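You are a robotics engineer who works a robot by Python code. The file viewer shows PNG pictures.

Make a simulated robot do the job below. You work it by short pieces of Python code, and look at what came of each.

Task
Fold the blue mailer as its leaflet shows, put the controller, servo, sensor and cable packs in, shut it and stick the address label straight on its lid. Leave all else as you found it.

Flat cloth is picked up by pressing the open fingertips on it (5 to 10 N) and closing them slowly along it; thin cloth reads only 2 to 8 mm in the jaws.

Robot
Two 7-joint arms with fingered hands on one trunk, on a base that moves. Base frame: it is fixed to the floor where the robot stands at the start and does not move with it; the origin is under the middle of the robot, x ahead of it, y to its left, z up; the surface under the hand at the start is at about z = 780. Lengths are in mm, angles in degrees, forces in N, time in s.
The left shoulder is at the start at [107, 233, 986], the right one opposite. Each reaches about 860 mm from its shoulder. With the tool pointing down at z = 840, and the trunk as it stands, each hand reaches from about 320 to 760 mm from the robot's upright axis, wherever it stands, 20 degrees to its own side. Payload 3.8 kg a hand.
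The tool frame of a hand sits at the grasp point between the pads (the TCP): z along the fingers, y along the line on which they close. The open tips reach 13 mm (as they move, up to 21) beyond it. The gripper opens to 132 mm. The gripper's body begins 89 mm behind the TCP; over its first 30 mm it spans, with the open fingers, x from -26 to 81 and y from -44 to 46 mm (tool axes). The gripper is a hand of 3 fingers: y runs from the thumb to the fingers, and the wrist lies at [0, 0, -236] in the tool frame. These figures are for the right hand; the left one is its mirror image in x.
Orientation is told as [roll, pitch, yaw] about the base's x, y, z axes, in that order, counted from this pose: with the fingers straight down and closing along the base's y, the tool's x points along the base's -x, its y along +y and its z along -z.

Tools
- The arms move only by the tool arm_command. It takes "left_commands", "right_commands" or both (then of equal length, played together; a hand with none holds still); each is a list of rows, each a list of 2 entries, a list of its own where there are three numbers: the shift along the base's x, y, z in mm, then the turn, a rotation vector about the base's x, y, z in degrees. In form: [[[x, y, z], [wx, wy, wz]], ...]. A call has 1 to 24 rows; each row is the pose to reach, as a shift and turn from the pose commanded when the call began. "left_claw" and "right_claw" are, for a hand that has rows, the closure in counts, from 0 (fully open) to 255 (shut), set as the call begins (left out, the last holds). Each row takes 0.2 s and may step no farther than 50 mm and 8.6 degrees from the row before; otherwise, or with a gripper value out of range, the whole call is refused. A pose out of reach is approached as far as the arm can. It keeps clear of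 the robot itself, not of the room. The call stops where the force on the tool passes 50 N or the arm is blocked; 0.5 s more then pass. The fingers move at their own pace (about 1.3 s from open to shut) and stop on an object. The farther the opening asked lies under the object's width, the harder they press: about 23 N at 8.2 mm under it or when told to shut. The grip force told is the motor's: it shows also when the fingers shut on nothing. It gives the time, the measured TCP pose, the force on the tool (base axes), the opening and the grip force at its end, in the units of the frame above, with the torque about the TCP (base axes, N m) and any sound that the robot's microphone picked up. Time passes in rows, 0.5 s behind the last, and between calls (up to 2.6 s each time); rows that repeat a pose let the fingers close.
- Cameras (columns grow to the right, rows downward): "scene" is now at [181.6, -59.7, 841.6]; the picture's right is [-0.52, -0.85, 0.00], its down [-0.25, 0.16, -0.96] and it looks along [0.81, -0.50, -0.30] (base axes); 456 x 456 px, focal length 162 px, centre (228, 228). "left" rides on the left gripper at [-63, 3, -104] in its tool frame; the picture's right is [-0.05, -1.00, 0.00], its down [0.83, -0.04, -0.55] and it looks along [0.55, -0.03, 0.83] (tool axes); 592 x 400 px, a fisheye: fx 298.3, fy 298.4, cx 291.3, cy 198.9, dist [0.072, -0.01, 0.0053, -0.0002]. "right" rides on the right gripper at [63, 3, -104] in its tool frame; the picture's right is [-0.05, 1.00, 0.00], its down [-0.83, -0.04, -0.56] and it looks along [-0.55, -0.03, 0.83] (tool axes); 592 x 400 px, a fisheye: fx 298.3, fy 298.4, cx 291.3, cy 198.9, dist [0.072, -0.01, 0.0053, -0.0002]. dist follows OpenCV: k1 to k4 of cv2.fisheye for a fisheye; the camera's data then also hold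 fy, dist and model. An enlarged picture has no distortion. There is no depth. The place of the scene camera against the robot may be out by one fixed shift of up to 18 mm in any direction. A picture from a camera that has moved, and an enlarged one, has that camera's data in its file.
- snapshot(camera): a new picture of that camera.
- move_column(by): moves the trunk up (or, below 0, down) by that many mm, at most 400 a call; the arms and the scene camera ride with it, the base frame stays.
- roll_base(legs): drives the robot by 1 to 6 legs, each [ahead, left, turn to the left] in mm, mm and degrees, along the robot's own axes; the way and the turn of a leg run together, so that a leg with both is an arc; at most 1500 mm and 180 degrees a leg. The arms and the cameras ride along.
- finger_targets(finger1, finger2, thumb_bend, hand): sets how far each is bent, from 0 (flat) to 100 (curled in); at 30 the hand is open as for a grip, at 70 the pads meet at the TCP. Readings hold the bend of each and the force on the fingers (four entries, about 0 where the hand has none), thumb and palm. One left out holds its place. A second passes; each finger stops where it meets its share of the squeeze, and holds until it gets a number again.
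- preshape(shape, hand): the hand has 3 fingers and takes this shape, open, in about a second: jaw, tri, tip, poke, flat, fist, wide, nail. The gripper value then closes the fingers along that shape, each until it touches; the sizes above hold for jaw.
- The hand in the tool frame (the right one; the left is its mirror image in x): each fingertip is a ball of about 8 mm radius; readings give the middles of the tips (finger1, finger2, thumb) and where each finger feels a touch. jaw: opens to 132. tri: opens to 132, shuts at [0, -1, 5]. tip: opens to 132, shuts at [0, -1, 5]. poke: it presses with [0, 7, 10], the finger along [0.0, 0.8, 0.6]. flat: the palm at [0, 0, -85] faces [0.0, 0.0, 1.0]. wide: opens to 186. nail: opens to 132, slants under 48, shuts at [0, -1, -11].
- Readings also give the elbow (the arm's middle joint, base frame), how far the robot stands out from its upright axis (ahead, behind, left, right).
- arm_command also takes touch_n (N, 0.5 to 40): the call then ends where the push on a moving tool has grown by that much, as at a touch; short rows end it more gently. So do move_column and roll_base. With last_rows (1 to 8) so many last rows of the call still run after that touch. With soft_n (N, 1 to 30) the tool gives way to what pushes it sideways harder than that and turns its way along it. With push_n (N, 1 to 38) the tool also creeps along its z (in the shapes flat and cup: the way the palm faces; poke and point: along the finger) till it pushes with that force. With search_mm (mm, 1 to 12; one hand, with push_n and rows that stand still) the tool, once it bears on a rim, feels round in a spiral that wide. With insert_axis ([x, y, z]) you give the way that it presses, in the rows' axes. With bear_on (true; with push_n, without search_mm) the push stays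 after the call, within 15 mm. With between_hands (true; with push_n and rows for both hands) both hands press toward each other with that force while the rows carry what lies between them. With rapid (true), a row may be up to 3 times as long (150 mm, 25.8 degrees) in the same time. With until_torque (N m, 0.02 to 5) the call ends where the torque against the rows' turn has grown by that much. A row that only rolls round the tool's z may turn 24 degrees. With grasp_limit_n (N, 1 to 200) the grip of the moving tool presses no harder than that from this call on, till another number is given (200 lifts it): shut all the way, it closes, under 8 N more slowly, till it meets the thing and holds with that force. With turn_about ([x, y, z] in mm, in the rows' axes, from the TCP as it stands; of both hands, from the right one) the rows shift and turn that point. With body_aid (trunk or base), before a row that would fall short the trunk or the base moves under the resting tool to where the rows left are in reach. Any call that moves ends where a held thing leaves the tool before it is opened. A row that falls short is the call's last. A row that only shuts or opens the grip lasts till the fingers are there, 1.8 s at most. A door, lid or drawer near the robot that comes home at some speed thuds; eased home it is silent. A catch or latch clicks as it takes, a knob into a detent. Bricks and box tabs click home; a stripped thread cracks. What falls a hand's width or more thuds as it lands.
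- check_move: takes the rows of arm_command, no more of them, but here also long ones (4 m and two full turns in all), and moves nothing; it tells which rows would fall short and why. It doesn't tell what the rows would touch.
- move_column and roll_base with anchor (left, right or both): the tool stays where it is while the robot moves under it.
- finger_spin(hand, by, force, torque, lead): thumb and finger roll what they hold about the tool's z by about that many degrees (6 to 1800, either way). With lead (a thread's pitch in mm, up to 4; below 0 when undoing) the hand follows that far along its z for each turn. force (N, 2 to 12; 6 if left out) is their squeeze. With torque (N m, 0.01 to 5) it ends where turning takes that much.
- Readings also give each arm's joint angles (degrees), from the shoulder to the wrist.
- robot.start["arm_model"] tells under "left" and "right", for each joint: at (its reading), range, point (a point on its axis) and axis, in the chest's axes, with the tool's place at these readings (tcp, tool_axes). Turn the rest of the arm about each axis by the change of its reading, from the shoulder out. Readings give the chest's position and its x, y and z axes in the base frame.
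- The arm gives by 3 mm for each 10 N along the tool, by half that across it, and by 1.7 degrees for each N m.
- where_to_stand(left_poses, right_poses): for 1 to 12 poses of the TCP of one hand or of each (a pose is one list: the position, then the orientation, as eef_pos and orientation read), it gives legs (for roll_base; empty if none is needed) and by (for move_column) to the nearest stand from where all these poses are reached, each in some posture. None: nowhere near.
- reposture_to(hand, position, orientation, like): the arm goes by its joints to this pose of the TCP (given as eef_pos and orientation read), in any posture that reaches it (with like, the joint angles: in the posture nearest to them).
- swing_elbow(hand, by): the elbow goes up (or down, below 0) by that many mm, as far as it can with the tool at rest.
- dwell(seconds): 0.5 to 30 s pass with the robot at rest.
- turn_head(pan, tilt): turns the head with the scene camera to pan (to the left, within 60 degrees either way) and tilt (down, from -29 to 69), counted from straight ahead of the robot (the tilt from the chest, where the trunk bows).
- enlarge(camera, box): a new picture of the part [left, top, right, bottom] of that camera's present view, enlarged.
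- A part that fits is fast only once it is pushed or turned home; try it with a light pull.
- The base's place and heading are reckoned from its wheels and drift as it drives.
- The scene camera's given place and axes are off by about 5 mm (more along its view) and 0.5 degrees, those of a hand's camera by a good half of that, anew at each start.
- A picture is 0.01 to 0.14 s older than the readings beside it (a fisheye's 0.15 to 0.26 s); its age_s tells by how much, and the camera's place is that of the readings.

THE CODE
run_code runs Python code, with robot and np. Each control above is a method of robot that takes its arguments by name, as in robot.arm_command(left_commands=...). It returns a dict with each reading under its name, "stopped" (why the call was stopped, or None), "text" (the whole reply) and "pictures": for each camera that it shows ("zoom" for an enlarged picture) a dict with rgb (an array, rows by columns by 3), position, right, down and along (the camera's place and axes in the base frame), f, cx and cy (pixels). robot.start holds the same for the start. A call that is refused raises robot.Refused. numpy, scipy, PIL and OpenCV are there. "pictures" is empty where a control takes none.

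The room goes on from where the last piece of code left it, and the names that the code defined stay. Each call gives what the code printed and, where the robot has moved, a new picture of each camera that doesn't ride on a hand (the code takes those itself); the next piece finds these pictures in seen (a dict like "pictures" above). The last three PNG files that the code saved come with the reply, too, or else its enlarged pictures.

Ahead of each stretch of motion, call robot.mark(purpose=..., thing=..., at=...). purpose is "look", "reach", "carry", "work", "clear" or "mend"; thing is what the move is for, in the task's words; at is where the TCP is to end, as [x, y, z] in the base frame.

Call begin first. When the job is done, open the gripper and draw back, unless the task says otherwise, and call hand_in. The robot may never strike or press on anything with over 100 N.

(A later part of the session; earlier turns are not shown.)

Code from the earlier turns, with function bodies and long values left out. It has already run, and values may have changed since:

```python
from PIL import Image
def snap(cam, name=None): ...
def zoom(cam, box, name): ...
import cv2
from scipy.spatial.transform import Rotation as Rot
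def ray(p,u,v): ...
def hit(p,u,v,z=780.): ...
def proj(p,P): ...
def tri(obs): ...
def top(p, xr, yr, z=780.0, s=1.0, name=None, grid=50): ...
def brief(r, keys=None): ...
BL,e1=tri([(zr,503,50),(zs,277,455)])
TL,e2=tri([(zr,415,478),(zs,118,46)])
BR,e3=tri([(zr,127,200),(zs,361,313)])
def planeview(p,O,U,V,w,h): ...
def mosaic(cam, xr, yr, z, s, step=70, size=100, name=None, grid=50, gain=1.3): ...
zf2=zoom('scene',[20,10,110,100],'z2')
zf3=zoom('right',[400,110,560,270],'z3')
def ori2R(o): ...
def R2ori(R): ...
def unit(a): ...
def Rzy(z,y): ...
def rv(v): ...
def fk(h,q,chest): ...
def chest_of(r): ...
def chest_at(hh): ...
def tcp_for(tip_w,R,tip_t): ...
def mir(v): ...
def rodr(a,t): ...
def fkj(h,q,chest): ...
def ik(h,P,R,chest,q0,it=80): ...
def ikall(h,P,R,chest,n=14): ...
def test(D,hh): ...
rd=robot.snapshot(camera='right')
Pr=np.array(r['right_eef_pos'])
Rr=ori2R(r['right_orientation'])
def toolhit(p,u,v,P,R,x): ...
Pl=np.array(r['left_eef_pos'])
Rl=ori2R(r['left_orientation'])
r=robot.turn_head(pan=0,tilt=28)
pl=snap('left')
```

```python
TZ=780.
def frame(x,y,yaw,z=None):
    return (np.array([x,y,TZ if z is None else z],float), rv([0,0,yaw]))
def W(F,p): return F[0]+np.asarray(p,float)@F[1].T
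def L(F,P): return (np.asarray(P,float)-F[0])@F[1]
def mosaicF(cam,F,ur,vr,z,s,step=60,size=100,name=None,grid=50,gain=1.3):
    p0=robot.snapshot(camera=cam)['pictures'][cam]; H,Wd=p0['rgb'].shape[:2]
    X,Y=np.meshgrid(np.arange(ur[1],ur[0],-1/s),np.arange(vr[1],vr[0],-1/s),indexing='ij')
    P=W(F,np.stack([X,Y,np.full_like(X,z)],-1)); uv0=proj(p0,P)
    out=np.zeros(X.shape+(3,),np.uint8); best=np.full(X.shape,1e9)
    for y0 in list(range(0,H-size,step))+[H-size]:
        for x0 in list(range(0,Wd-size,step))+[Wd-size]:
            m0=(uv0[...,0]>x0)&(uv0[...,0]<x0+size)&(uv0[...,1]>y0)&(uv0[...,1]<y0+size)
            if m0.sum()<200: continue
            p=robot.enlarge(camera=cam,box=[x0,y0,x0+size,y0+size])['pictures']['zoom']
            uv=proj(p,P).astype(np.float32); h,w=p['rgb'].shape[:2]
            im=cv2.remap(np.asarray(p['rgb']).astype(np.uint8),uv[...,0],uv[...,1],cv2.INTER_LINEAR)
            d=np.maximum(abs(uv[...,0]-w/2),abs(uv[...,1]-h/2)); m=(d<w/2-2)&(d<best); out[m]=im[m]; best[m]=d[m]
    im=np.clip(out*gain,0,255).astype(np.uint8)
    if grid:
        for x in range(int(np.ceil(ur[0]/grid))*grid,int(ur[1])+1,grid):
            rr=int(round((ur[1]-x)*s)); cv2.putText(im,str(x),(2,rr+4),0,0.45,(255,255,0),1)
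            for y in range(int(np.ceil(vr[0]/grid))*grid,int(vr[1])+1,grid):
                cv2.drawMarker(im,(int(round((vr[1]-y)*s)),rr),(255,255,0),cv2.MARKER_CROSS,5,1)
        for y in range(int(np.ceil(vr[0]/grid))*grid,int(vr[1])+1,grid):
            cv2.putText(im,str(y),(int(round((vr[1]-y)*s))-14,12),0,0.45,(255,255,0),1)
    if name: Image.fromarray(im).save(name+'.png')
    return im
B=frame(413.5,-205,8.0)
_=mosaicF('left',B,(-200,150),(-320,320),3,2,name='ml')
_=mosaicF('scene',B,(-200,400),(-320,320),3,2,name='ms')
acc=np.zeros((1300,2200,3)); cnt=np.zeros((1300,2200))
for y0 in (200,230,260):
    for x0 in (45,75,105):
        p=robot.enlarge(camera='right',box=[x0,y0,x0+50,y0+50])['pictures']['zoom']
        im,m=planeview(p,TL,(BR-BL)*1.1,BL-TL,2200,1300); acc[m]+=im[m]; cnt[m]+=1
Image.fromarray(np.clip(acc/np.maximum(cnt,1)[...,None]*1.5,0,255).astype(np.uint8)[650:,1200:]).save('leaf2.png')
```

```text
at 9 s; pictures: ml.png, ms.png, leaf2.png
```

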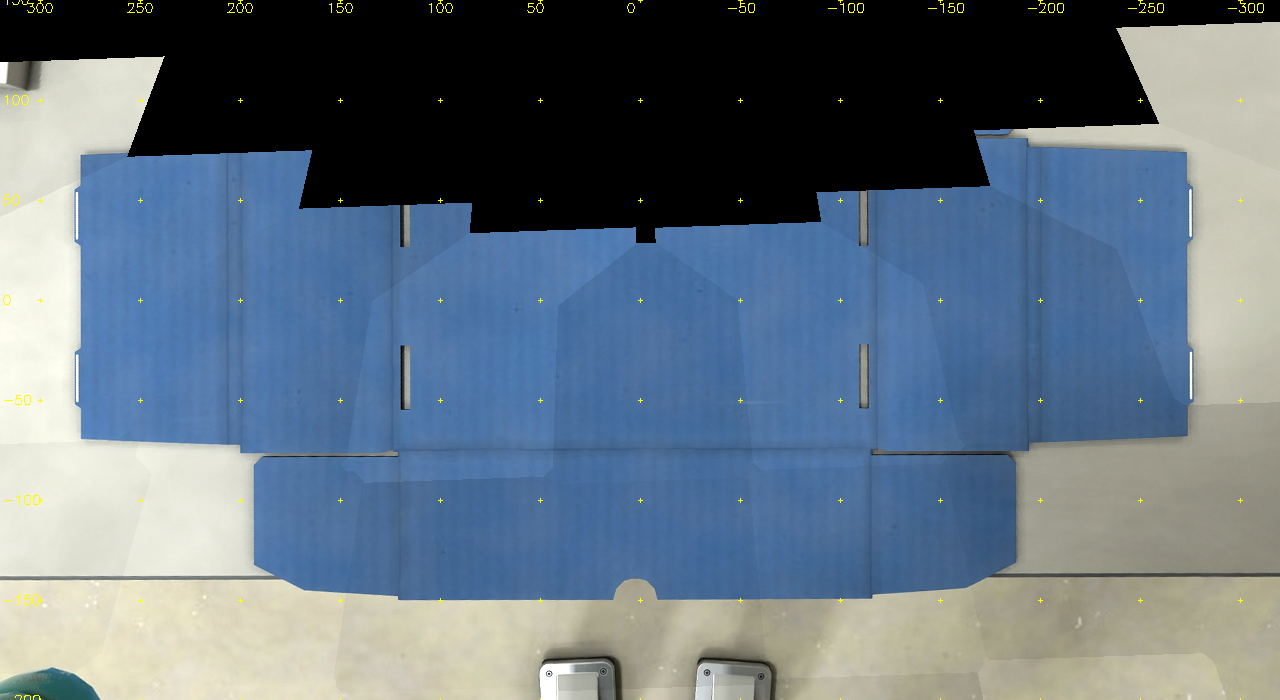

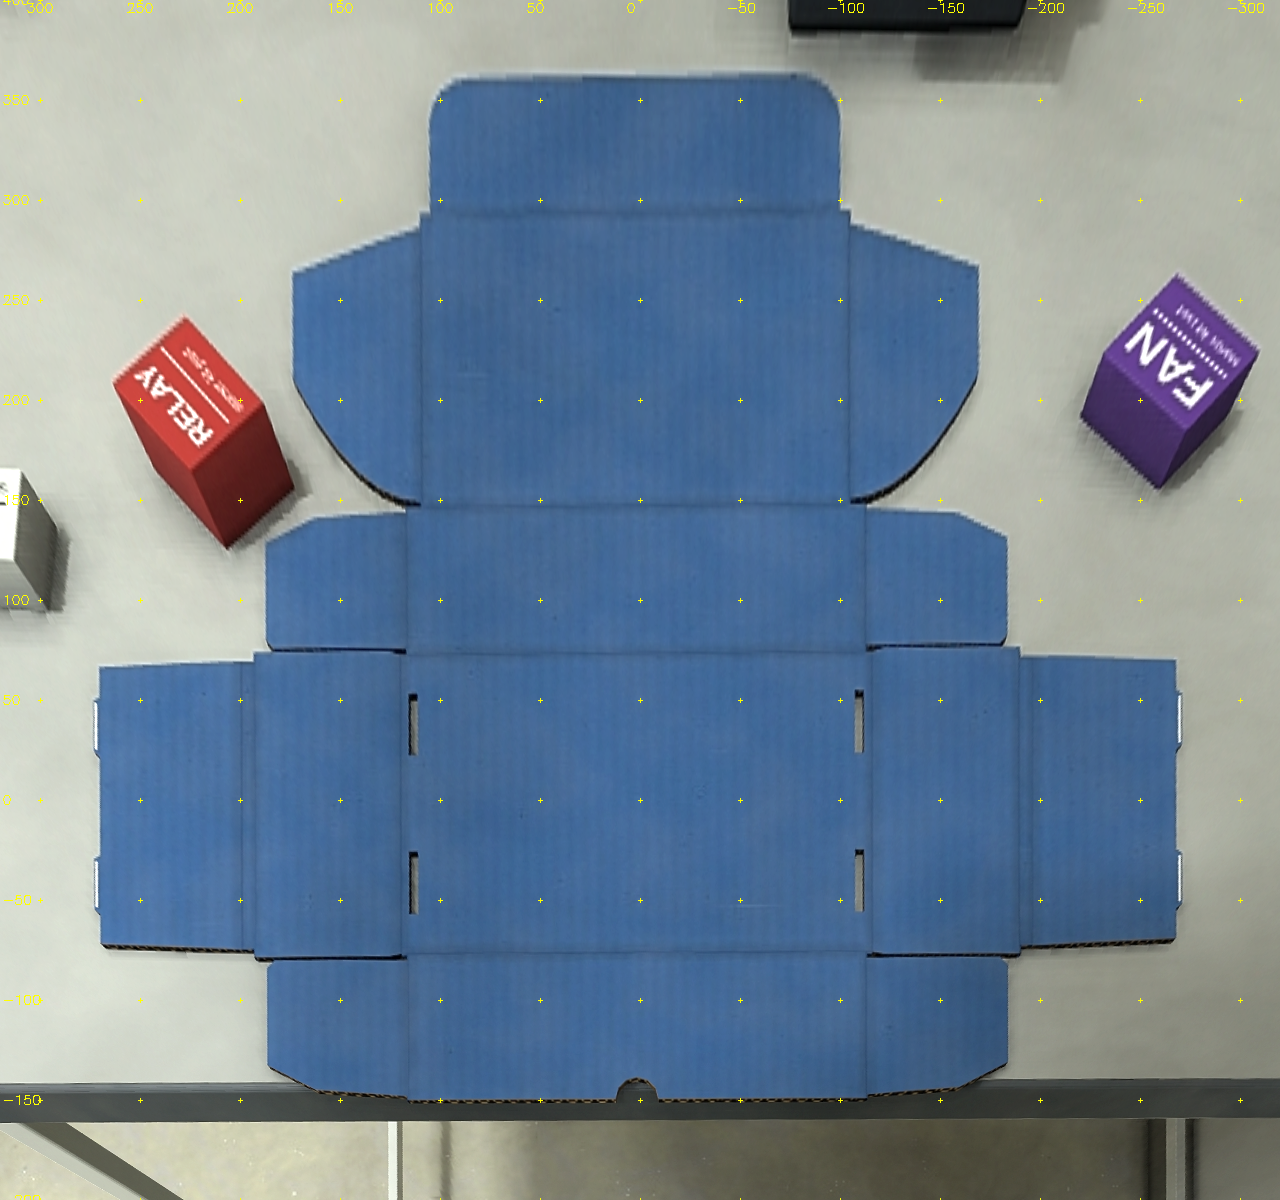

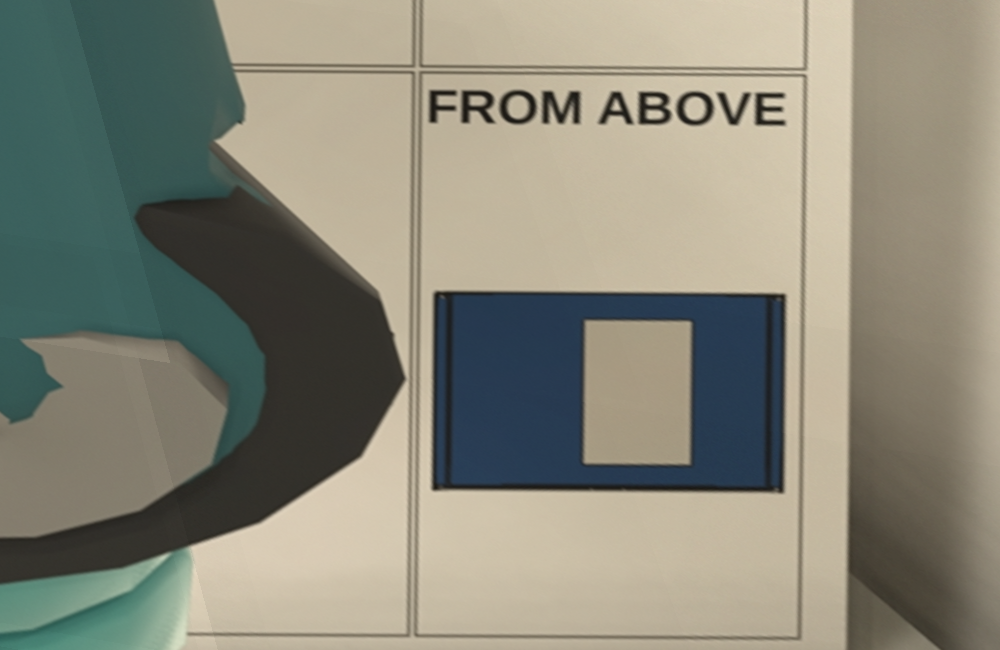

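```python
from scipy.spatial.transform import Slerp
S={'r':r}
def upd(r): 
    S['r']=r; return r
def pose(h): r=S['r']; return np.array(r[h+'_eef_pos'],float), ori2R(r[h+'_orientation'])
def tipsW(h):
    P,R=pose(h); return P+np.array(S['r'][h+'_fingertips'])@R.T
def rotd(A,Bm): return Rot.from_matrix(Bm@A.T).as_rotvec(degrees=True)
def PF(F,p,z,y,tip=(0,0,0)):
    R=F[1]@Rzy(z,y); return (W(F,p)-R@np.array(tip,float),R)
def dense(start,wps,blend=0.3):
    # polyline through poses with rounded corners; returns dense list
    ps=[start]+list(wps); out=[]
    for (p0,A0),(p1,A1) in zip(ps[:-1],ps[1:]):
        w=rotd(A0,A1); n=max(2,int(max(np.linalg.norm(p1-p0),np.linalg.norm(w)*5.8)/1.0))
        for t in np.arange(n)/n: out.append((p0+(p1-p0)*t, rv(w*t)@A0))
    out.append(ps[-1]); return out
def plen(d,vmax,wmax):
    s=[0.]
    for (p0,A0),(p1,A1) in zip(d[:-1],d[1:]):
        c=np.clip((np.trace(A1@A0.T)-1)/2,-1,1)
        s.append(s[-1]+max(np.linalg.norm(p1-p0)/vmax,np.degrees(np.arccos(c))/wmax,1e-9))
    return np.array(s)
def plan(paths,v=40,w=7.5,hold=0,n=None,ease=True):
    ds={h:dense(pose(h),wp) for h,wp in paths.items()}; ss={h:plen(d,v,w) for h,d in ds.items()}
    Lm=max(s[-1] for s in ss.values())
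    N=n or max(1,int(np.ceil(Lm+(1.0 if ease and Lm>1.5 else 0))))
    st=np.ones(N)
    if ease and N>=3: st[0]=st[-1]=0.5
    f=np.cumsum(st)/st.sum()
    out={}
    for h in ds:
        idx=[min(len(ds[h])-1,int(np.searchsorted(ss[h],x*ss[h][-1]-1e-9))) for x in f]
        out[h]=[ds[h][i] for i in idx]+[ds[h][-1]]*hold
    return out
def torows(h,ps):
    P,R=pose(h); return [[(p-P).round(2).tolist(),rotd(R,A).round(3).tolist()] for p,A in ps]
def run(pl_,claw=None,show=True,**kw):
    N=len(next(iter(pl_.values()))); i=0
    while i<N:
        k=N-i if N-i<=24 else (int(np.ceil((N-i)/2)) if N-i<=48 else 24)
        a={h+'_commands':torows(h,ps[i:i+k]) for h,ps in pl_.items()}
        if claw and i==0:
            for h,c in claw.items(): a[h+'_claw']=c
        r=upd(robot.arm_command(**a,**kw)); i+=k
        if r['stopped']: break
    if show: rep()
    return r
def go(left=None,right=None,v=40,w=7.5,hold=0,n=None,ease=True,claw=None,**kw):
    paths={h:p for h,p in (('left',left),('right',right)) if p is not None}
    return run(plan(paths,v,w,hold,n,ease),claw,**kw)
def chk(left=None,right=None,v=40,w=7.5):
    paths={h:p for h,p in (('left',left),('right',right)) if p is not None}
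    pl_=plan(paths,v,w); N=len(next(iter(pl_.values())))
    idx=np.unique(np.linspace(0,N-1,min(N,24)).round().astype(int))
    print(N,'rows;',robot.check_move(**{h+'_commands':torows(h,[ps[i] for i in idx]) for h,ps in pl_.items()})['text'])
def rep(F=None):
    F=F or B; r=S['r']; print('t',r['t'],'stopped:',r['stopped'], *[f"{k}: {r[k]}" for k in r if 'sound' in k or 'heard' in k])
    for h in ('left','right'):
        P,R=pose(h); Rl=F[1].T@R
        print(f" {h} tcp {L(F,P)} z {np.round(Rl[:,2],2).tolist()} y {np.round(Rl[:,1],2).tolist()} F {np.array(r[h+'_wrist_force'])@F[1]} open {r[h+'_opening']} ff {r[h+'_finger forces']}\n      tips {np.round(L(F,tipsW(h)),1).tolist()} q {np.round(r[h+'_joint angles']).astype(int).tolist()}")
B=frame(413.5-0.3,-205+2.0,8.0)
ch=chest_of(r); print(ch, L(B,ch[0]))
PL=PF(B,[-75,30,130],[0.26,0,-0.97],[0,-1,0])
PRr=PF(B,[-90,-300,190],[0.5,0.55,-0.65],[0.3,-0.3,-1])
for h,P in (('left',PL),('right',PRr)):
    for q,pts in ikall(h,P[0],P[1],ch,20): print(h,np.round(q),L(B,pts[3]))
```

```text
(array([-170.6, -299.2, 1178.5]), array([[ 1. , -0.1,  0.2],
       [ 0.1,  1. ,  0. ],
       [-0.2,  0. ,  1. ]])) [-591.5  -14.   398.5]
left [ 99.  41. -91.  97.  79. -70.  -9.] [-232.1  299.6  445. ]
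left [  82.   38.  -68.   97. -114.   87.  166.] [-238.2  311.   357.8]
right [ 31.  83. -26. 111. -79.  41. -53.] [-476.3 -566.2  362.8]
right [ -56.  133.   36.  105.   12.   17. -125.] [-431.7 -507.2  531.2]
right [ 67.  95. -74. 113. -59.  23. -65.] [-458.5 -559.2  451.8]
right [ 23.  50.   6. 111.  78. -76. 127.] [-465.7 -498.8  206.2]
at 9 s; pictures: none, as the robot has not moved
```

```python
def repost(h,PR,like=None):
    kw=dict(hand=h,position=PR[0].round(1).tolist(),orientation=R2ori(PR[1]).round(2).tolist())
    if like is not None: kw['like']=[float(x) for x in like]
    r=upd(robot.reposture_to(**kw)); rep(); return r
PL=PF(B,[-75,30,110],[0.2,0,-0.98],[0,-1,0])
robot.mark(purpose="reach", thing="blue mailer", at=PL[0].round().tolist())
try:
    repost('left',PL,[95,41,-85,97,79,-72,-12])
except robot.Refused as e: print('refused',e)
```

```text
t 14.9 stopped: None
 left tcp [-75.6  30.5 111.1] z [0.2, -0.0, -0.98] y [-0.0, -1.0, 0.0] F [-0.4  0.3  0.3] open 132.2 ff [0.1, 0.0, 0.0, 0.0, 0.1, 0.0]
      tips [[-86.3, -43.5, 103.7], [-62.3, -43.8, 108.5], [-74.4, 105.5, 107.3]] q [92, 39, -83, 94, 77, -75, -13]
 right tcp [-256.8 -312.6  372.1] z [-0.0, 0.0, -1.0] y [0.02, 1.0, 0.0] F [0.4 0.2 0.1] open 131.9 ff [0.0, 0.1, 0.1, 0.1, 0.0, 0.0]
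      tips [[-267.2, -238.1, 366.6], [-243.8, -238.9, 367.2], [-258.4, -387.2, 367.6]] q [-3, 135, 31, 114, 136, -83, -52]
at 15 s; pictures: scene
```

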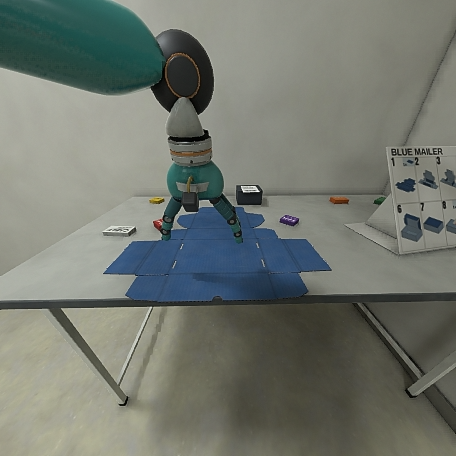

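```python
def mark_pts(p,pts,name,scale=2,col=(255,0,0)):
    im=cv2.resize(np.asarray(p['rgb']).astype(np.uint8),None,fx=scale,fy=scale,interpolation=cv2.INTER_CUBIC)
    for u,v in proj(p,np.array(pts)):
        cv2.drawMarker(im,(int((u+.5)*scale),int((v+.5)*scale)),col,cv2.MARKER_CROSS,12,1)
    Image.fromarray(im).save(name+'.png')
def toolview(cam,h,x0,name,s=3,yr=(-120,120),zr=(-260,40)):
    P,R=pose(h); F=(P,np.column_stack([-R[:,2],R[:,1],R[:,0]]))
    return mosaicF(cam,F,(-zr[1],-zr[0]),yr,x0,s,step=40,size=60,name=name,grid=20)
_=toolview('scene','left',-5,'hand')
zz=robot.enlarge(camera='scene',box=[150,170,260,280])['pictures']['zoom']; mark_pts(zz,tipsW('left'),'z1')
_=mosaicF('left',B,(-170,200),(-300,300),3,2,name='ml')
```

```text
at 15 s; pictures: hand.png, z1.png, ml.png
```

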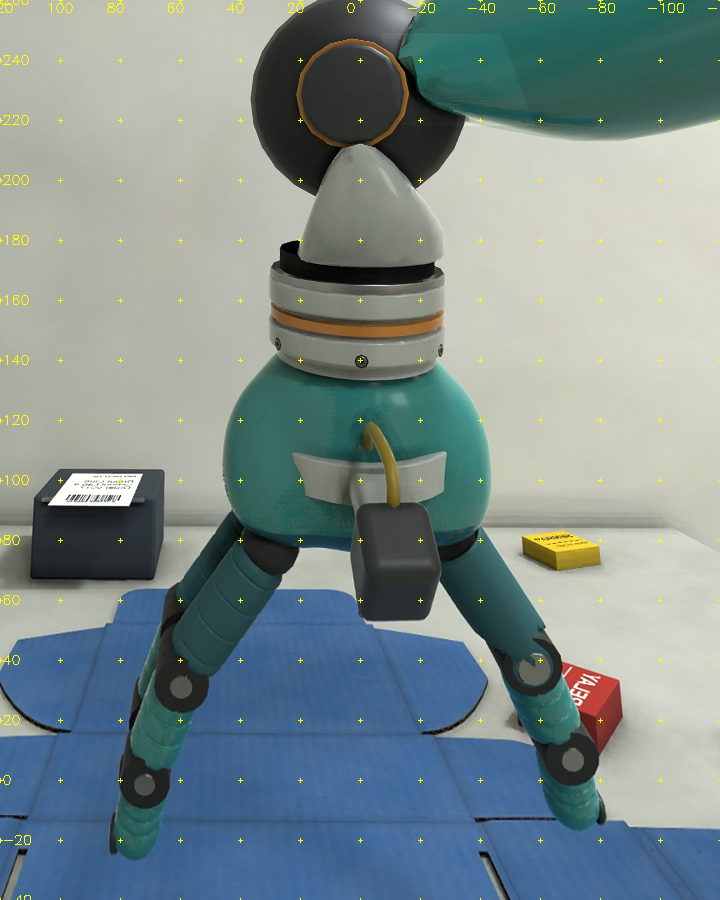

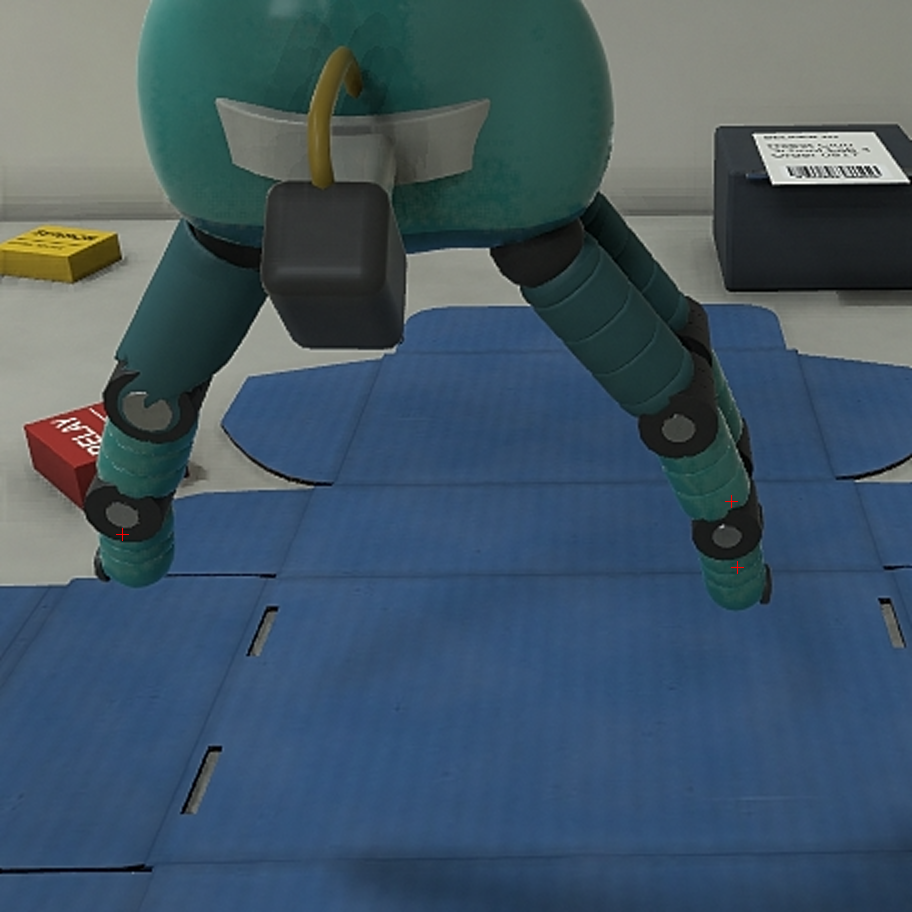

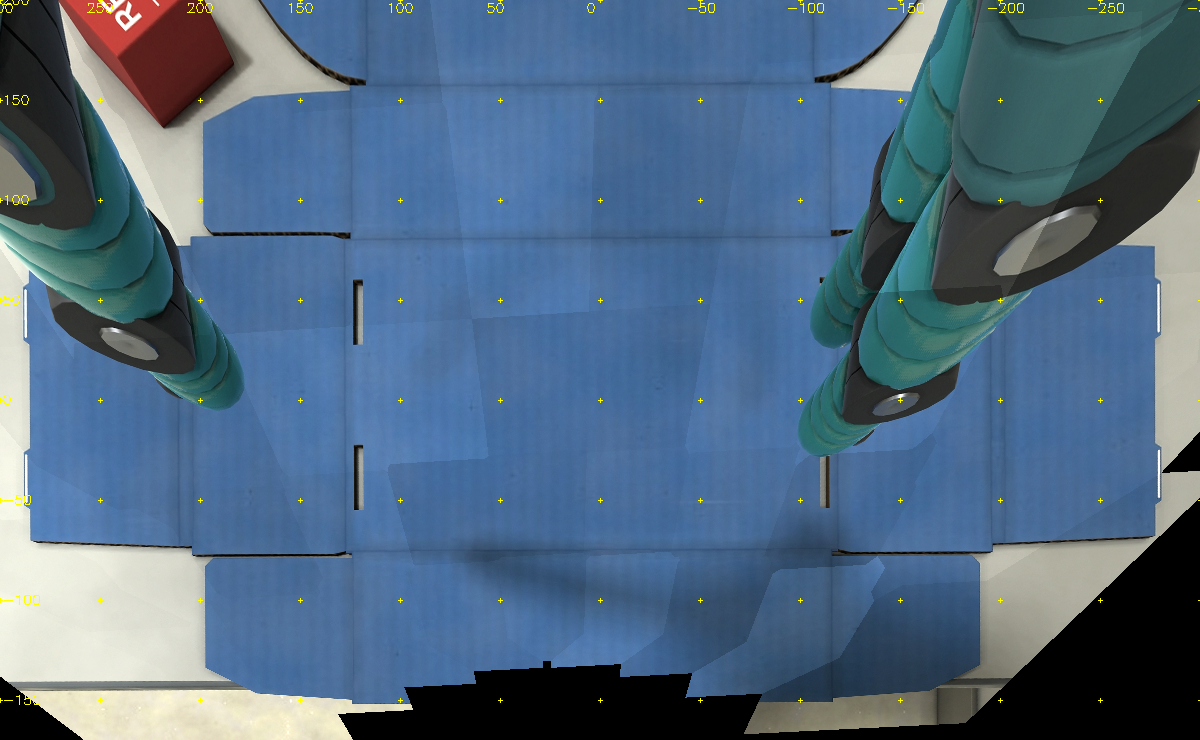

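```python
def holdpose(F,h,u,v,zc,z,y):
    # tips level; (u,v,zc) is the middle between thumb and lowest finger (ball centres)
    T=np.array(S['r'][h+'_fingertips']); R=Rzy(z,y)
    for _ in range(3):
        t=T@R.T; f=t[0] if t[0,2]<t[1,2] else t[1]; d=f-t[2]
        ax=unit(np.cross(d,[0,0,1])); R=rv(-ax*np.degrees(np.arcsin(d[2]/np.linalg.norm(d))))@R
    t=T@R.T; f=t[0] if t[0,2]<t[1,2] else t[1]; m=(f+t[2])/2
    return (W(F,np.array([u,v,zc])-m), F[1]@R)
a=holdpose(B,'left',-55,25,30,[0.2,0,-0.98],[0,-1,0]); b=holdpose(B,'left',-55,25,2,[0.2,0,-0.98],[0,-1,0])
robot.mark(purpose="reach", thing="blue mailer", at=b[0].round().tolist())
go(left=[a],v=35)
r=go(left=[b],v=3,ease=False,touch_n=5)
print(r['text'][:900])
```

```text
t 16.1 stopped: None
 left tcp [-48.6  25.1  34.5] z [0.2, -0.02, -0.98] y [0.0, -1.0, 0.02] F [ 0.2 -0.7  0. ] open 132.2 ff [0.0, 0.1, 0.0, 0.1, 0.1, 0.0]
      tips [[-59.3, -49.1, 28.9], [-35.3, -49.2, 33.6], [-47.4, 100.0, 28.9]] q [85, 33, -85, 81, 73, -68, -19]
 right tcp [-256.8 -312.5  372.3] z [-0.0, 0.0, -1.0] y [0.02, 1.0, -0.0] F [-0.1 -0.2  0.2] open 131.9 ff [0.0, 0.1, 0.0, 0.0, 0.1, 0.0]
      tips [[-267.2, -238.0, 366.8], [-243.8, -238.8, 367.4], [-258.4, -387.1, 367.8]] q [-3, 135, 31, 114, 136, -83, -52]
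t 18.3 stopped: stopped in row 9 (left hand): the force on the tool changed by as much as was asked; the commanded pose now lies on the row's line, as far along as the tool got
 left tcp [-51.2  23.1  16.4] z [0.2, -0.02, -0.98] y [0.0, -1.0, 0.02] F [-0.6 -0.2  2.2] open 132.3 ff [0.2, 0.0, 0.0, 0.0, 1.7, 0.1]
      tips [[-61.9, -51.0, 10.6], [-37.8, -51.2, 15.3], [-50.1, 98.1, 11.0]] q [84, 32, -86, 80, 71, -67, -18]
 right tcp [-256.9 -312.7  372. ] z [-0.0, 0.0, -1.0] y [0.02, 1.0, 0.0] F [ 0.2 -0.2  0.6] open 131.9 ff [0.0, 0.1, 0.0, 0.1, 0.0, 0.0]
      tips [[-267.3, -238.2, 366.5], [-243.9, -239.0, 367.1], [-258.5, -387.3, 367.5]] q [-3, 135, 31, 114, 136, -83, -52]
t: 18.3
left_eef_pos: [359.3, -187.2, 796.4]
left_orientation: [1.2, 11.3, -171.7]
left_wrist_force: [-0.6, -0.3, 2.2]
left_moment: [0.09, -0.02, 0.02]
left_opening: 132.3
left_finger_force: 0.1
left_shape: jaw
left_bend: [30.0, 30.0, 30.0]
left_finger forces: [0.2, 0.0, 0.0, 0.0, 1.7, 0.1]
left_fingertips: [[-12.0, 74.0, 5.1], [12.5, 74.3, 5.2], [0.4, -75.0, 4.0]]
left_touch: [[-13.4, 73.2, 12.2], -, [-1.6, -76.7, 12.3]]
left_joint angles: [83.6, 31.6, -85.8, 79.9, 71.4, -67.1, -18.4]
left_elbow: [147.5, 41.8, 1121.7]
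right_eef_pos: [202.3, -548.4, 1152.0]
right_orientation: [0.0, 0.2, 7.0]
right_wrist_force: [0.2, -0.2, 0.6]
right_moment: [0.02, -0.03, 0.01]
right_opening: 131.9
right_finger_force: 0.0
right_shape: jaw
right_bend: [30.0, 30.0, 30.0]
right_finger forces: [0.0, 0.1, 0.0, 0.1, 0.0, 0.0]
right_fingertips: [[11.7, 74.3, 5.5], [-11.7, 73.9, 4.9], [0.3, -74.6, 4.5]]
right_joi
at 18 s; pictures: scene
```

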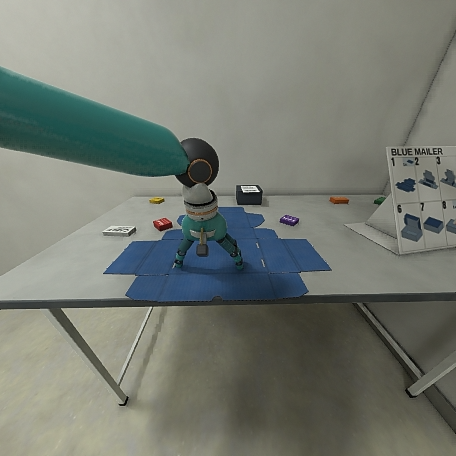

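```python
PRr=PF(B,[10,-270,150],[0.5,0.6,-0.6],[0,0,-1])
for q,pts in ikall('right',PRr[0],PRr[1],chest_of(S['r']),20): print(np.round(q),L(B,pts[3]))
robot.mark(purpose="reach", thing="lid of the blue mailer", at=PRr[0].round().tolist())
try:
    repost('right',PRr,[40,55,-20,90,75,-60,100])
except robot.Refused as e: print('refused',e)
P,R=pose('left')
tgt=(P+B[1]@np.array([-76,-7,0]),R)
robot.mark(purpose="work", thing="blue mailer", at=tgt[0].round().tolist())
r=go(left=[(P,R)],n=2,push_n=7,bear_on=True,show=False); 
P,R=pose('left'); tgt=(P+B[1]@np.array([-76,-7,0]),R)
r=go(left=[tgt],v=12,push_n=7)
```

```text
[  70.   -8.   76.   89.    0. -113.   92.] [-288.6 -181.6  234.6]
[ 38.  48. -10.  87.  82. -64. 143.] [-394.6 -470.6  221.5]
[ 100.   -3.  122.   88.  -40. -101.   60.] [-243.2 -159.9  378.3]
[ 41.  19.  22.  87.  53. -92. 131.] [-366.8 -347.8  155.7]
[ 58.  72. -57.  88. -64.  33. -43.] [-381.8 -523.3  354.5]
[ 38.  48. -11.  87. -98.  63. -37.] [-394.9 -473.2  224.5]
[ 84.  75. -98.  89. -22.  21. -72.] [-356.9 -509.4  433.3]
[ 108.   67. -136.   88. -140.  -24.   59.] [-322.6 -463.6  498.4]
t 22.7 stopped: None
 left tcp [-50.9  23.4  16.2] z [0.2, -0.02, -0.98] y [0.0, -1.0, 0.02] F [-0.2 -1.7  3.8] open 132.3 ff [0.5, 0.0, 0.1, 0.0, 2.6, 0.1]
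      tips [[-61.6, -50.7, 10.2], [-37.6, -50.9, 14.9], [-49.9, 98.3, 10.9]] q [84, 32, -86, 80, 72, -67, -19]
 right tcp [  10.4 -270.2  148.9] z [0.51, 0.61, -0.61] y [-0.39, -0.47, -0.79] F [-0.9  0.3 -0.1] open 131.9 ff [0.0, 0.1, 0.1, 0.1, 0.0, 0.1]
      tips [[-6.7, -309.2, 86.6], [-24.8, -294.3, 87.2], [41.9, -232.7, 205.3]] q [53, 70, -50, 88, 110, -37, 140]
t 25.4 stopped: None
 left tcp [-123.1   16.7   15.2] z [0.2, -0.02, -0.98] y [-0.0, -1.0, 0.02] F [ 3.6  0.6 12.3] open 132.3 ff [5.1, 0.0, 0.1, 0.0, 8.0, 0.0]
      tips [[-134.0, -59.5, 8.6], [-110.0, -57.7, 13.8], [-121.9, 92.5, 9.7]] q [82, 34, -87, 97, 64, -71, -4]
 right tcp [   9.6 -270.5  149.9] z [0.51, 0.61, -0.61] y [-0.39, -0.47, -0.79] F [ 0.1  0.4 -0.3] open 131.9 ff [0.1, 0.0, 0.0, 0.1, 0.1, 0.0]
      tips [[-7.4, -309.5, 87.7], [-25.5, -294.7, 88.2], [41.0, -232.9, 206.3]] q [53, 70, -50, 88, 110, -37, 140]
at 25 s; pictures: scene
```

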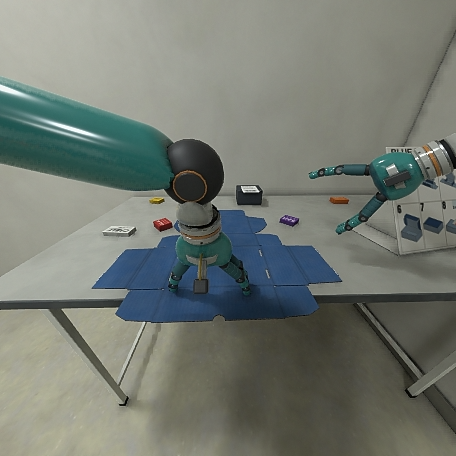

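```python
_=mosaicF('right',B,(-240,330),(-320,320),3,2,name='mr')
_=mosaicF('scene',B,(-240,330),(-320,320),-2,2,name='ms')
z=zoom('scene',[290,130,456,260],'z1')
```

```text
at 25 s; pictures: mr.png, ms.png, z1.png
```

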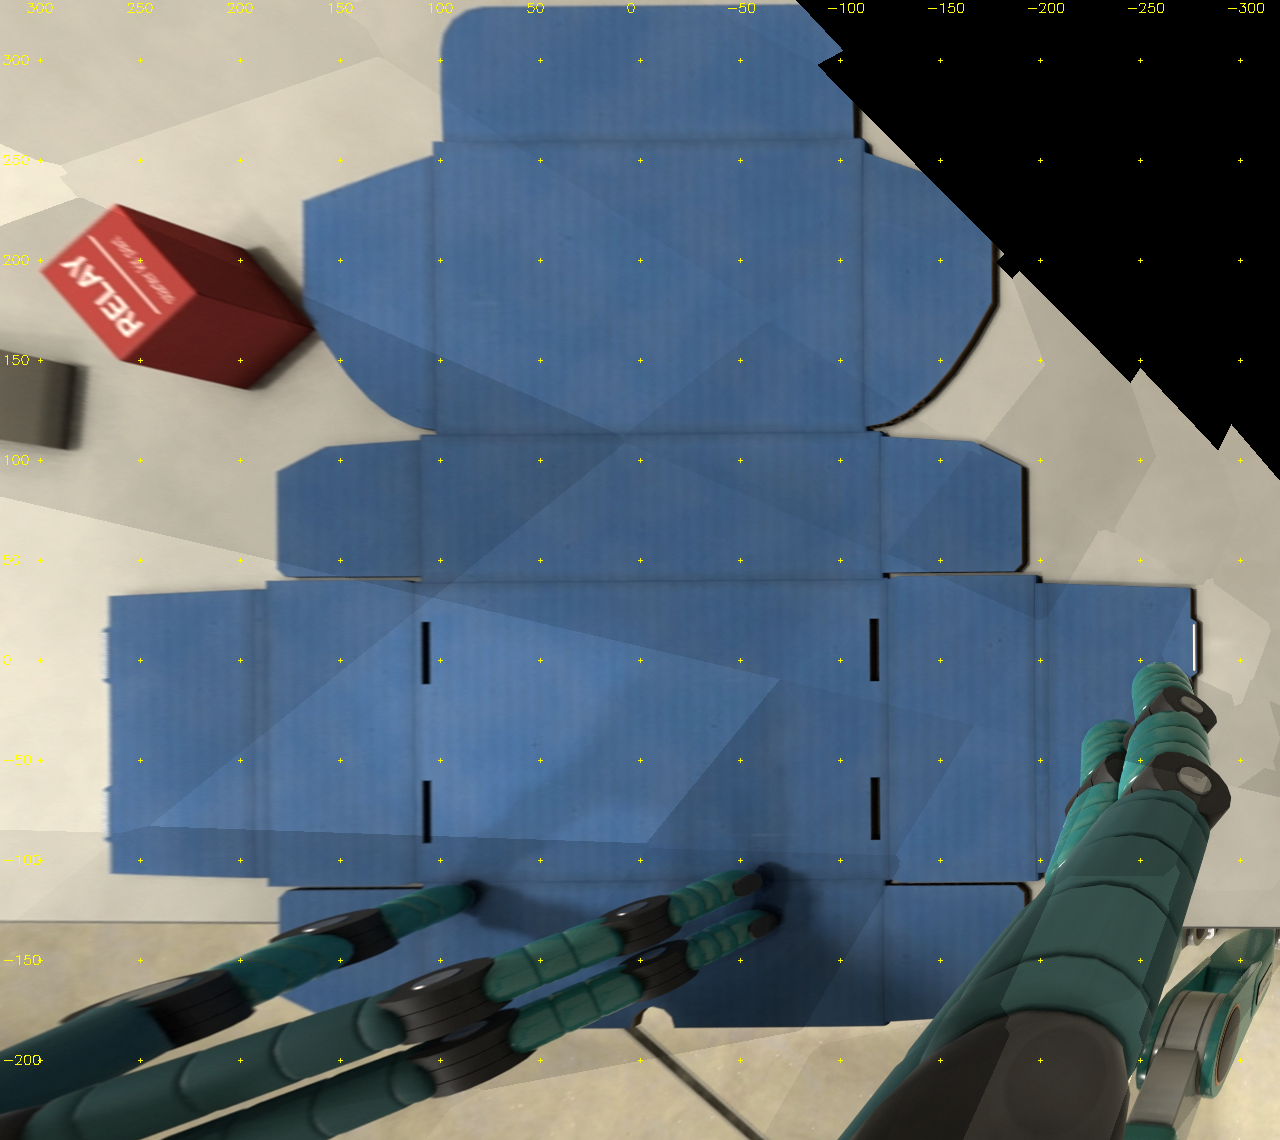

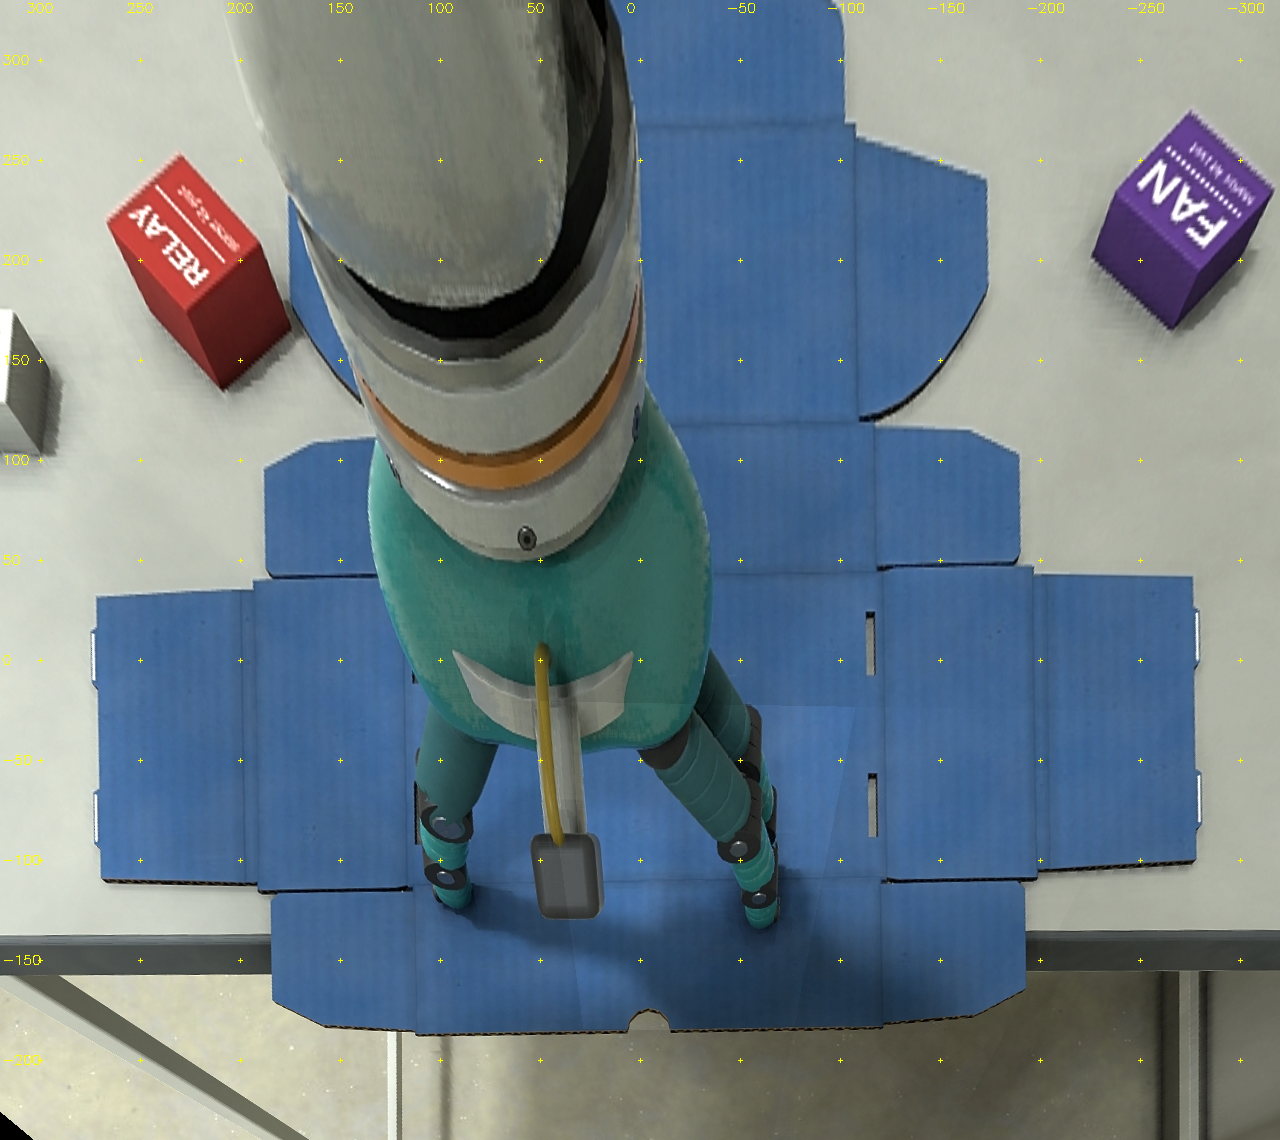

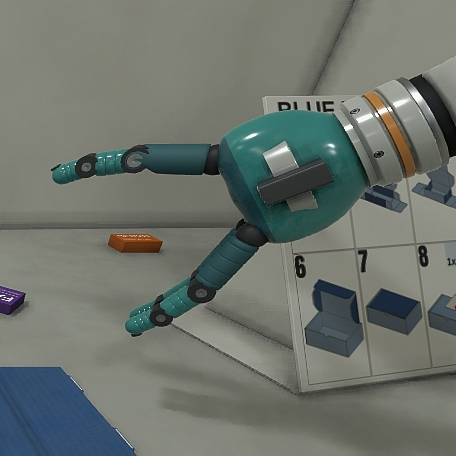

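```python
T0=B  # table-aligned frame; table edge at u=-137
def shiftF(F,du,dv,dyaw=0): 
    return (W(F,[du,dv,0]), rv([0,0,dyaw])@F[1])
B=shiftF(T0,-36,-4,0.4)
P,R=pose('left')
hp=holdpose(B,'left',8,26,12.5,[0.2,0,-0.98],[0,-1,0])
Lw=[(P+[0,0,14]+B[1]@np.array([12,0,0]),R),(hp[0]+[0,0,12]-B[1]@np.array([12,0,0]),hp[1]),hp]
ZR=[0.5,0.55,-0.65]; YR=[0,0,-1]
tipR=(12,33,5)
Rw=[PF(B,[-150,-170,75],ZR,YR,tipR),PF(B,[-190,-100,25],ZR,YR,tipR)]
chk(left=Lw,right=Rw+[PF(B,[-182,-92,-22],ZR,YR,tipR),PF(B,[-130,-88,-22],ZR,YR,tipR)])
robot.mark(purpose="reach", thing="front wall of the blue mailer", at=Rw[-1][0].round().tolist())
go(left=Lw,right=Rw,claw={'right':158},v=35)
P,R=pose('left'); r=go(left=[(P,R)],n=4,push_n=11,bear_on=True)
print(r['right_fingertips'],r['right_bend'])
z=zoom('scene',[140,180,380,400],'z1')
```

```text
12 rows; every row is in reach
left fingertips at the last pose, as now bent (base frame): [[385.0, -262.0, 788.0], [408.0, -256.0, 793.0], [374.0, -110.0, 787.0]]
right fingertips at the last pose, as now bent (base frame): [[247.0, -340.0, 727.0], [228.0, -326.0, 727.0], [292.0, -253.0, 840.0]]
t 28.6 stopped: None
 left tcp [ 9.8 24.2 15.4] z [0.19, -0.02, -0.98] y [0.0, -1.0, 0.02] F [-2.5 -1.3  5.5] open 132.3 ff [1.0, 0.1, 0.1, 0.0, 5.2, 0.1]
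      tips [[-0.7, -49.7, 9.4], [23.3, -50.1, 14.4], [10.5, 100.0, 9.4]] q [83, 29, -84, 72, 73, -67, -24]
 right tcp [-188.5  -78.7   53.6] z [0.5, 0.56, -0.66] y [-0.45, -0.48, -0.75] F [0.  0.1 0. ] open 50.8 ff [0.1, 0.0, 0.0, 0.0, 0.1, 0.1]
      tips [[-191.3, -100.4, 25.9], [-210.1, -83.7, 24.9], [-170.5, -60.1, 76.1]] q [1, 13, -16, 133, 30, -76, 159]
t 29.8 stopped: None
 left tcp [ 9.6 23.5 15.5] z [0.19, -0.02, -0.98] y [0.0, -1.0, 0.02] F [-2.8 -0.2 10.1] open 131.1 ff [2.9, 0.1, 0.0, 0.0, 7.7, 0.0]
      tips [[-0.7, -51.9, 9.5], [23.1, -50.8, 14.3], [10.0, 100.5, 10.7]] q [83, 29, -84, 72, 73, -67, -24]
 right tcp [-188.9  -78.5   53.9] z [0.5, 0.56, -0.66] y [-0.45, -0.48, -0.75] F [-0.8 -0.3 -0.3] open 50.8 ff [0.0, 0.0, 0.0, 0.0, 0.0, 0.1]
      tips [[-191.6, -100.1, 26.2], [-210.4, -83.5, 25.2], [-170.9, -59.8, 76.4]] q [1, 13, -16, 133, 30, -76, 159]
[[12.7, 32.6, 4.7], [-12.4, 33.6, 5.2], [0.6, -34.0, 4.7]] [55.0, 55.0, 55.0]
at 30 s; pictures: scene, z1.png
```

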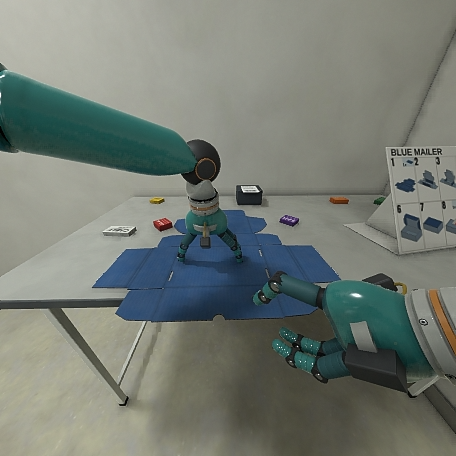

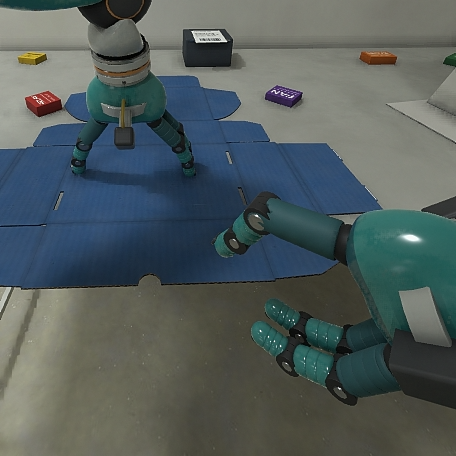

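```python
pr=snap('right'); pl=snap('left')
z=zoom('scene',[250,230,456,436],'z1'); zhand=z; PRhand=pose('right')
print(L(B,pr['position']))
```

```text
[-195.7 -181.2  119. ]
at 30 s; pictures: right.png, left.png, z1.png
```

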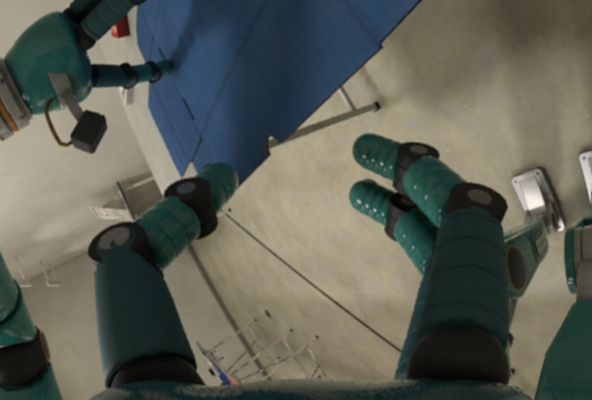

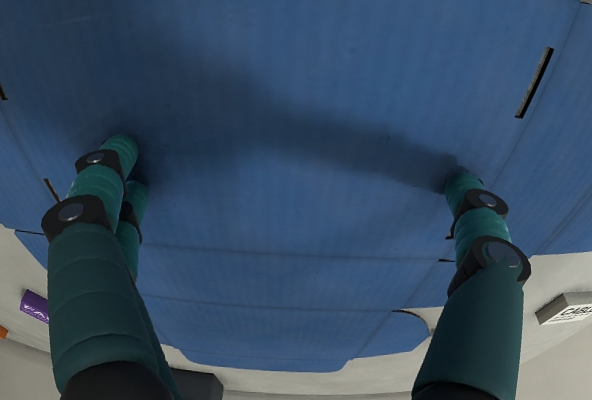

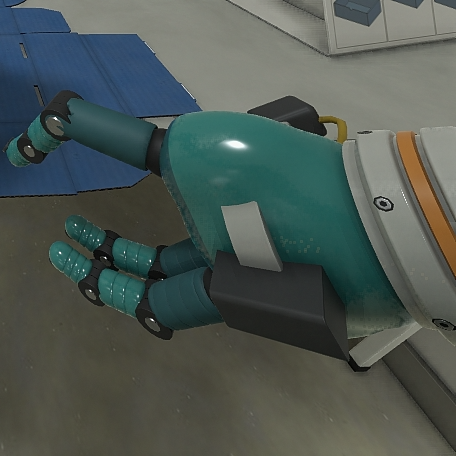

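```python
HU=76.5; HV=119.5
def frontpt(th,rho=54,v=-88,off=9.5):
    t=np.radians(th); return np.array([-HU,v,1.5])+rho*np.array([-np.cos(t),0,np.sin(t)])-off*np.array([np.sin(t),0,np.cos(t)])
tipR=tuple(S['r']['right_fingertips'][0])
Rw=[PF(B,p,ZR,YR,tipR) for p in ([-182,-92,-10],[-170,-90,-22],[-138,-88,-20])]+[PF(B,frontpt(t),ZR,YR,tipR) for t in range(0,106,15)]
robot.mark(purpose="work", thing="front wall of the blue mailer", at=Rw[-1][0].round().tolist())
r=go(right=Rw,v=16)
pr=snap('right'); z=zoom('scene',[110,190,350,350],'z1')
```

```text
t 33.0 stopped: None
 left tcp [13.2 25.8 17.4] z [0.2, -0.02, -0.98] y [-0.0, -1.0, 0.02] F [3.  0.2 8.6] open 131.9 ff [2.7, 0.1, 0.0, 0.0, 7.1, 0.1]
      tips [[2.9, -46.9, 10.8], [26.4, -48.5, 16.3], [14.3, 99.1, 11.1]] q [83, 29, -84, 71, 73, -67, -24]
 right tcp [-67.6 -67.5  83.7] z [0.51, 0.55, -0.66] y [-0.45, -0.49, -0.75] F [-3.3 -2.6 -3.5] open 49.5 ff [4.1, 0.1, 0.0, 0.0, 0.0, 0.1]
      tips [[-69.9, -87.2, 58.0], [-89.1, -72.6, 55.1], [-49.6, -48.7, 106.1]] q [22, 4, -7, 115, 31, -84, 154]
at 33 s; pictures: scene, right.png, z1.png
```

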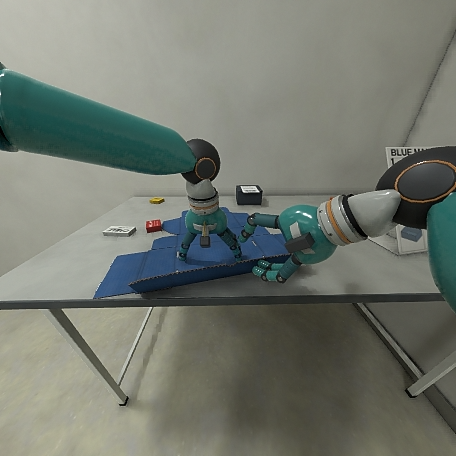

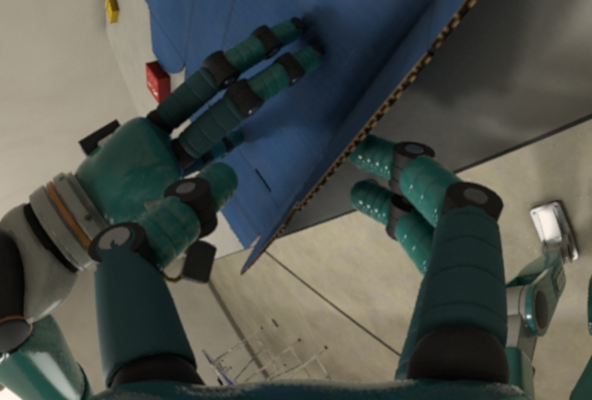

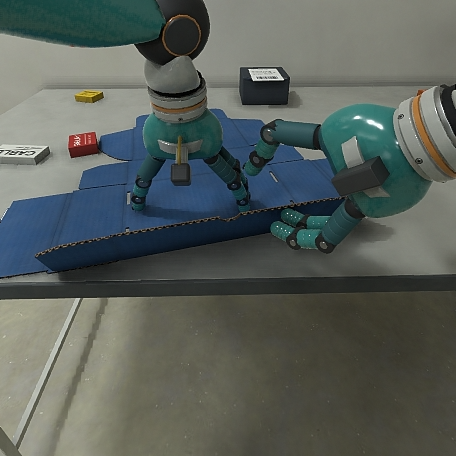

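```python
_=mosaicF('scene',T0,(-200,450),(-350,400),-2,1.6,name='ms')
_=mosaicF('left',T0,(-100,400),(-350,400),8,1.6,name='ml')
z=zoom('scene',[135,205,185,245],'z1')
```

```text
at 33 s; pictures: ms.png, ml.png, z1.png
```

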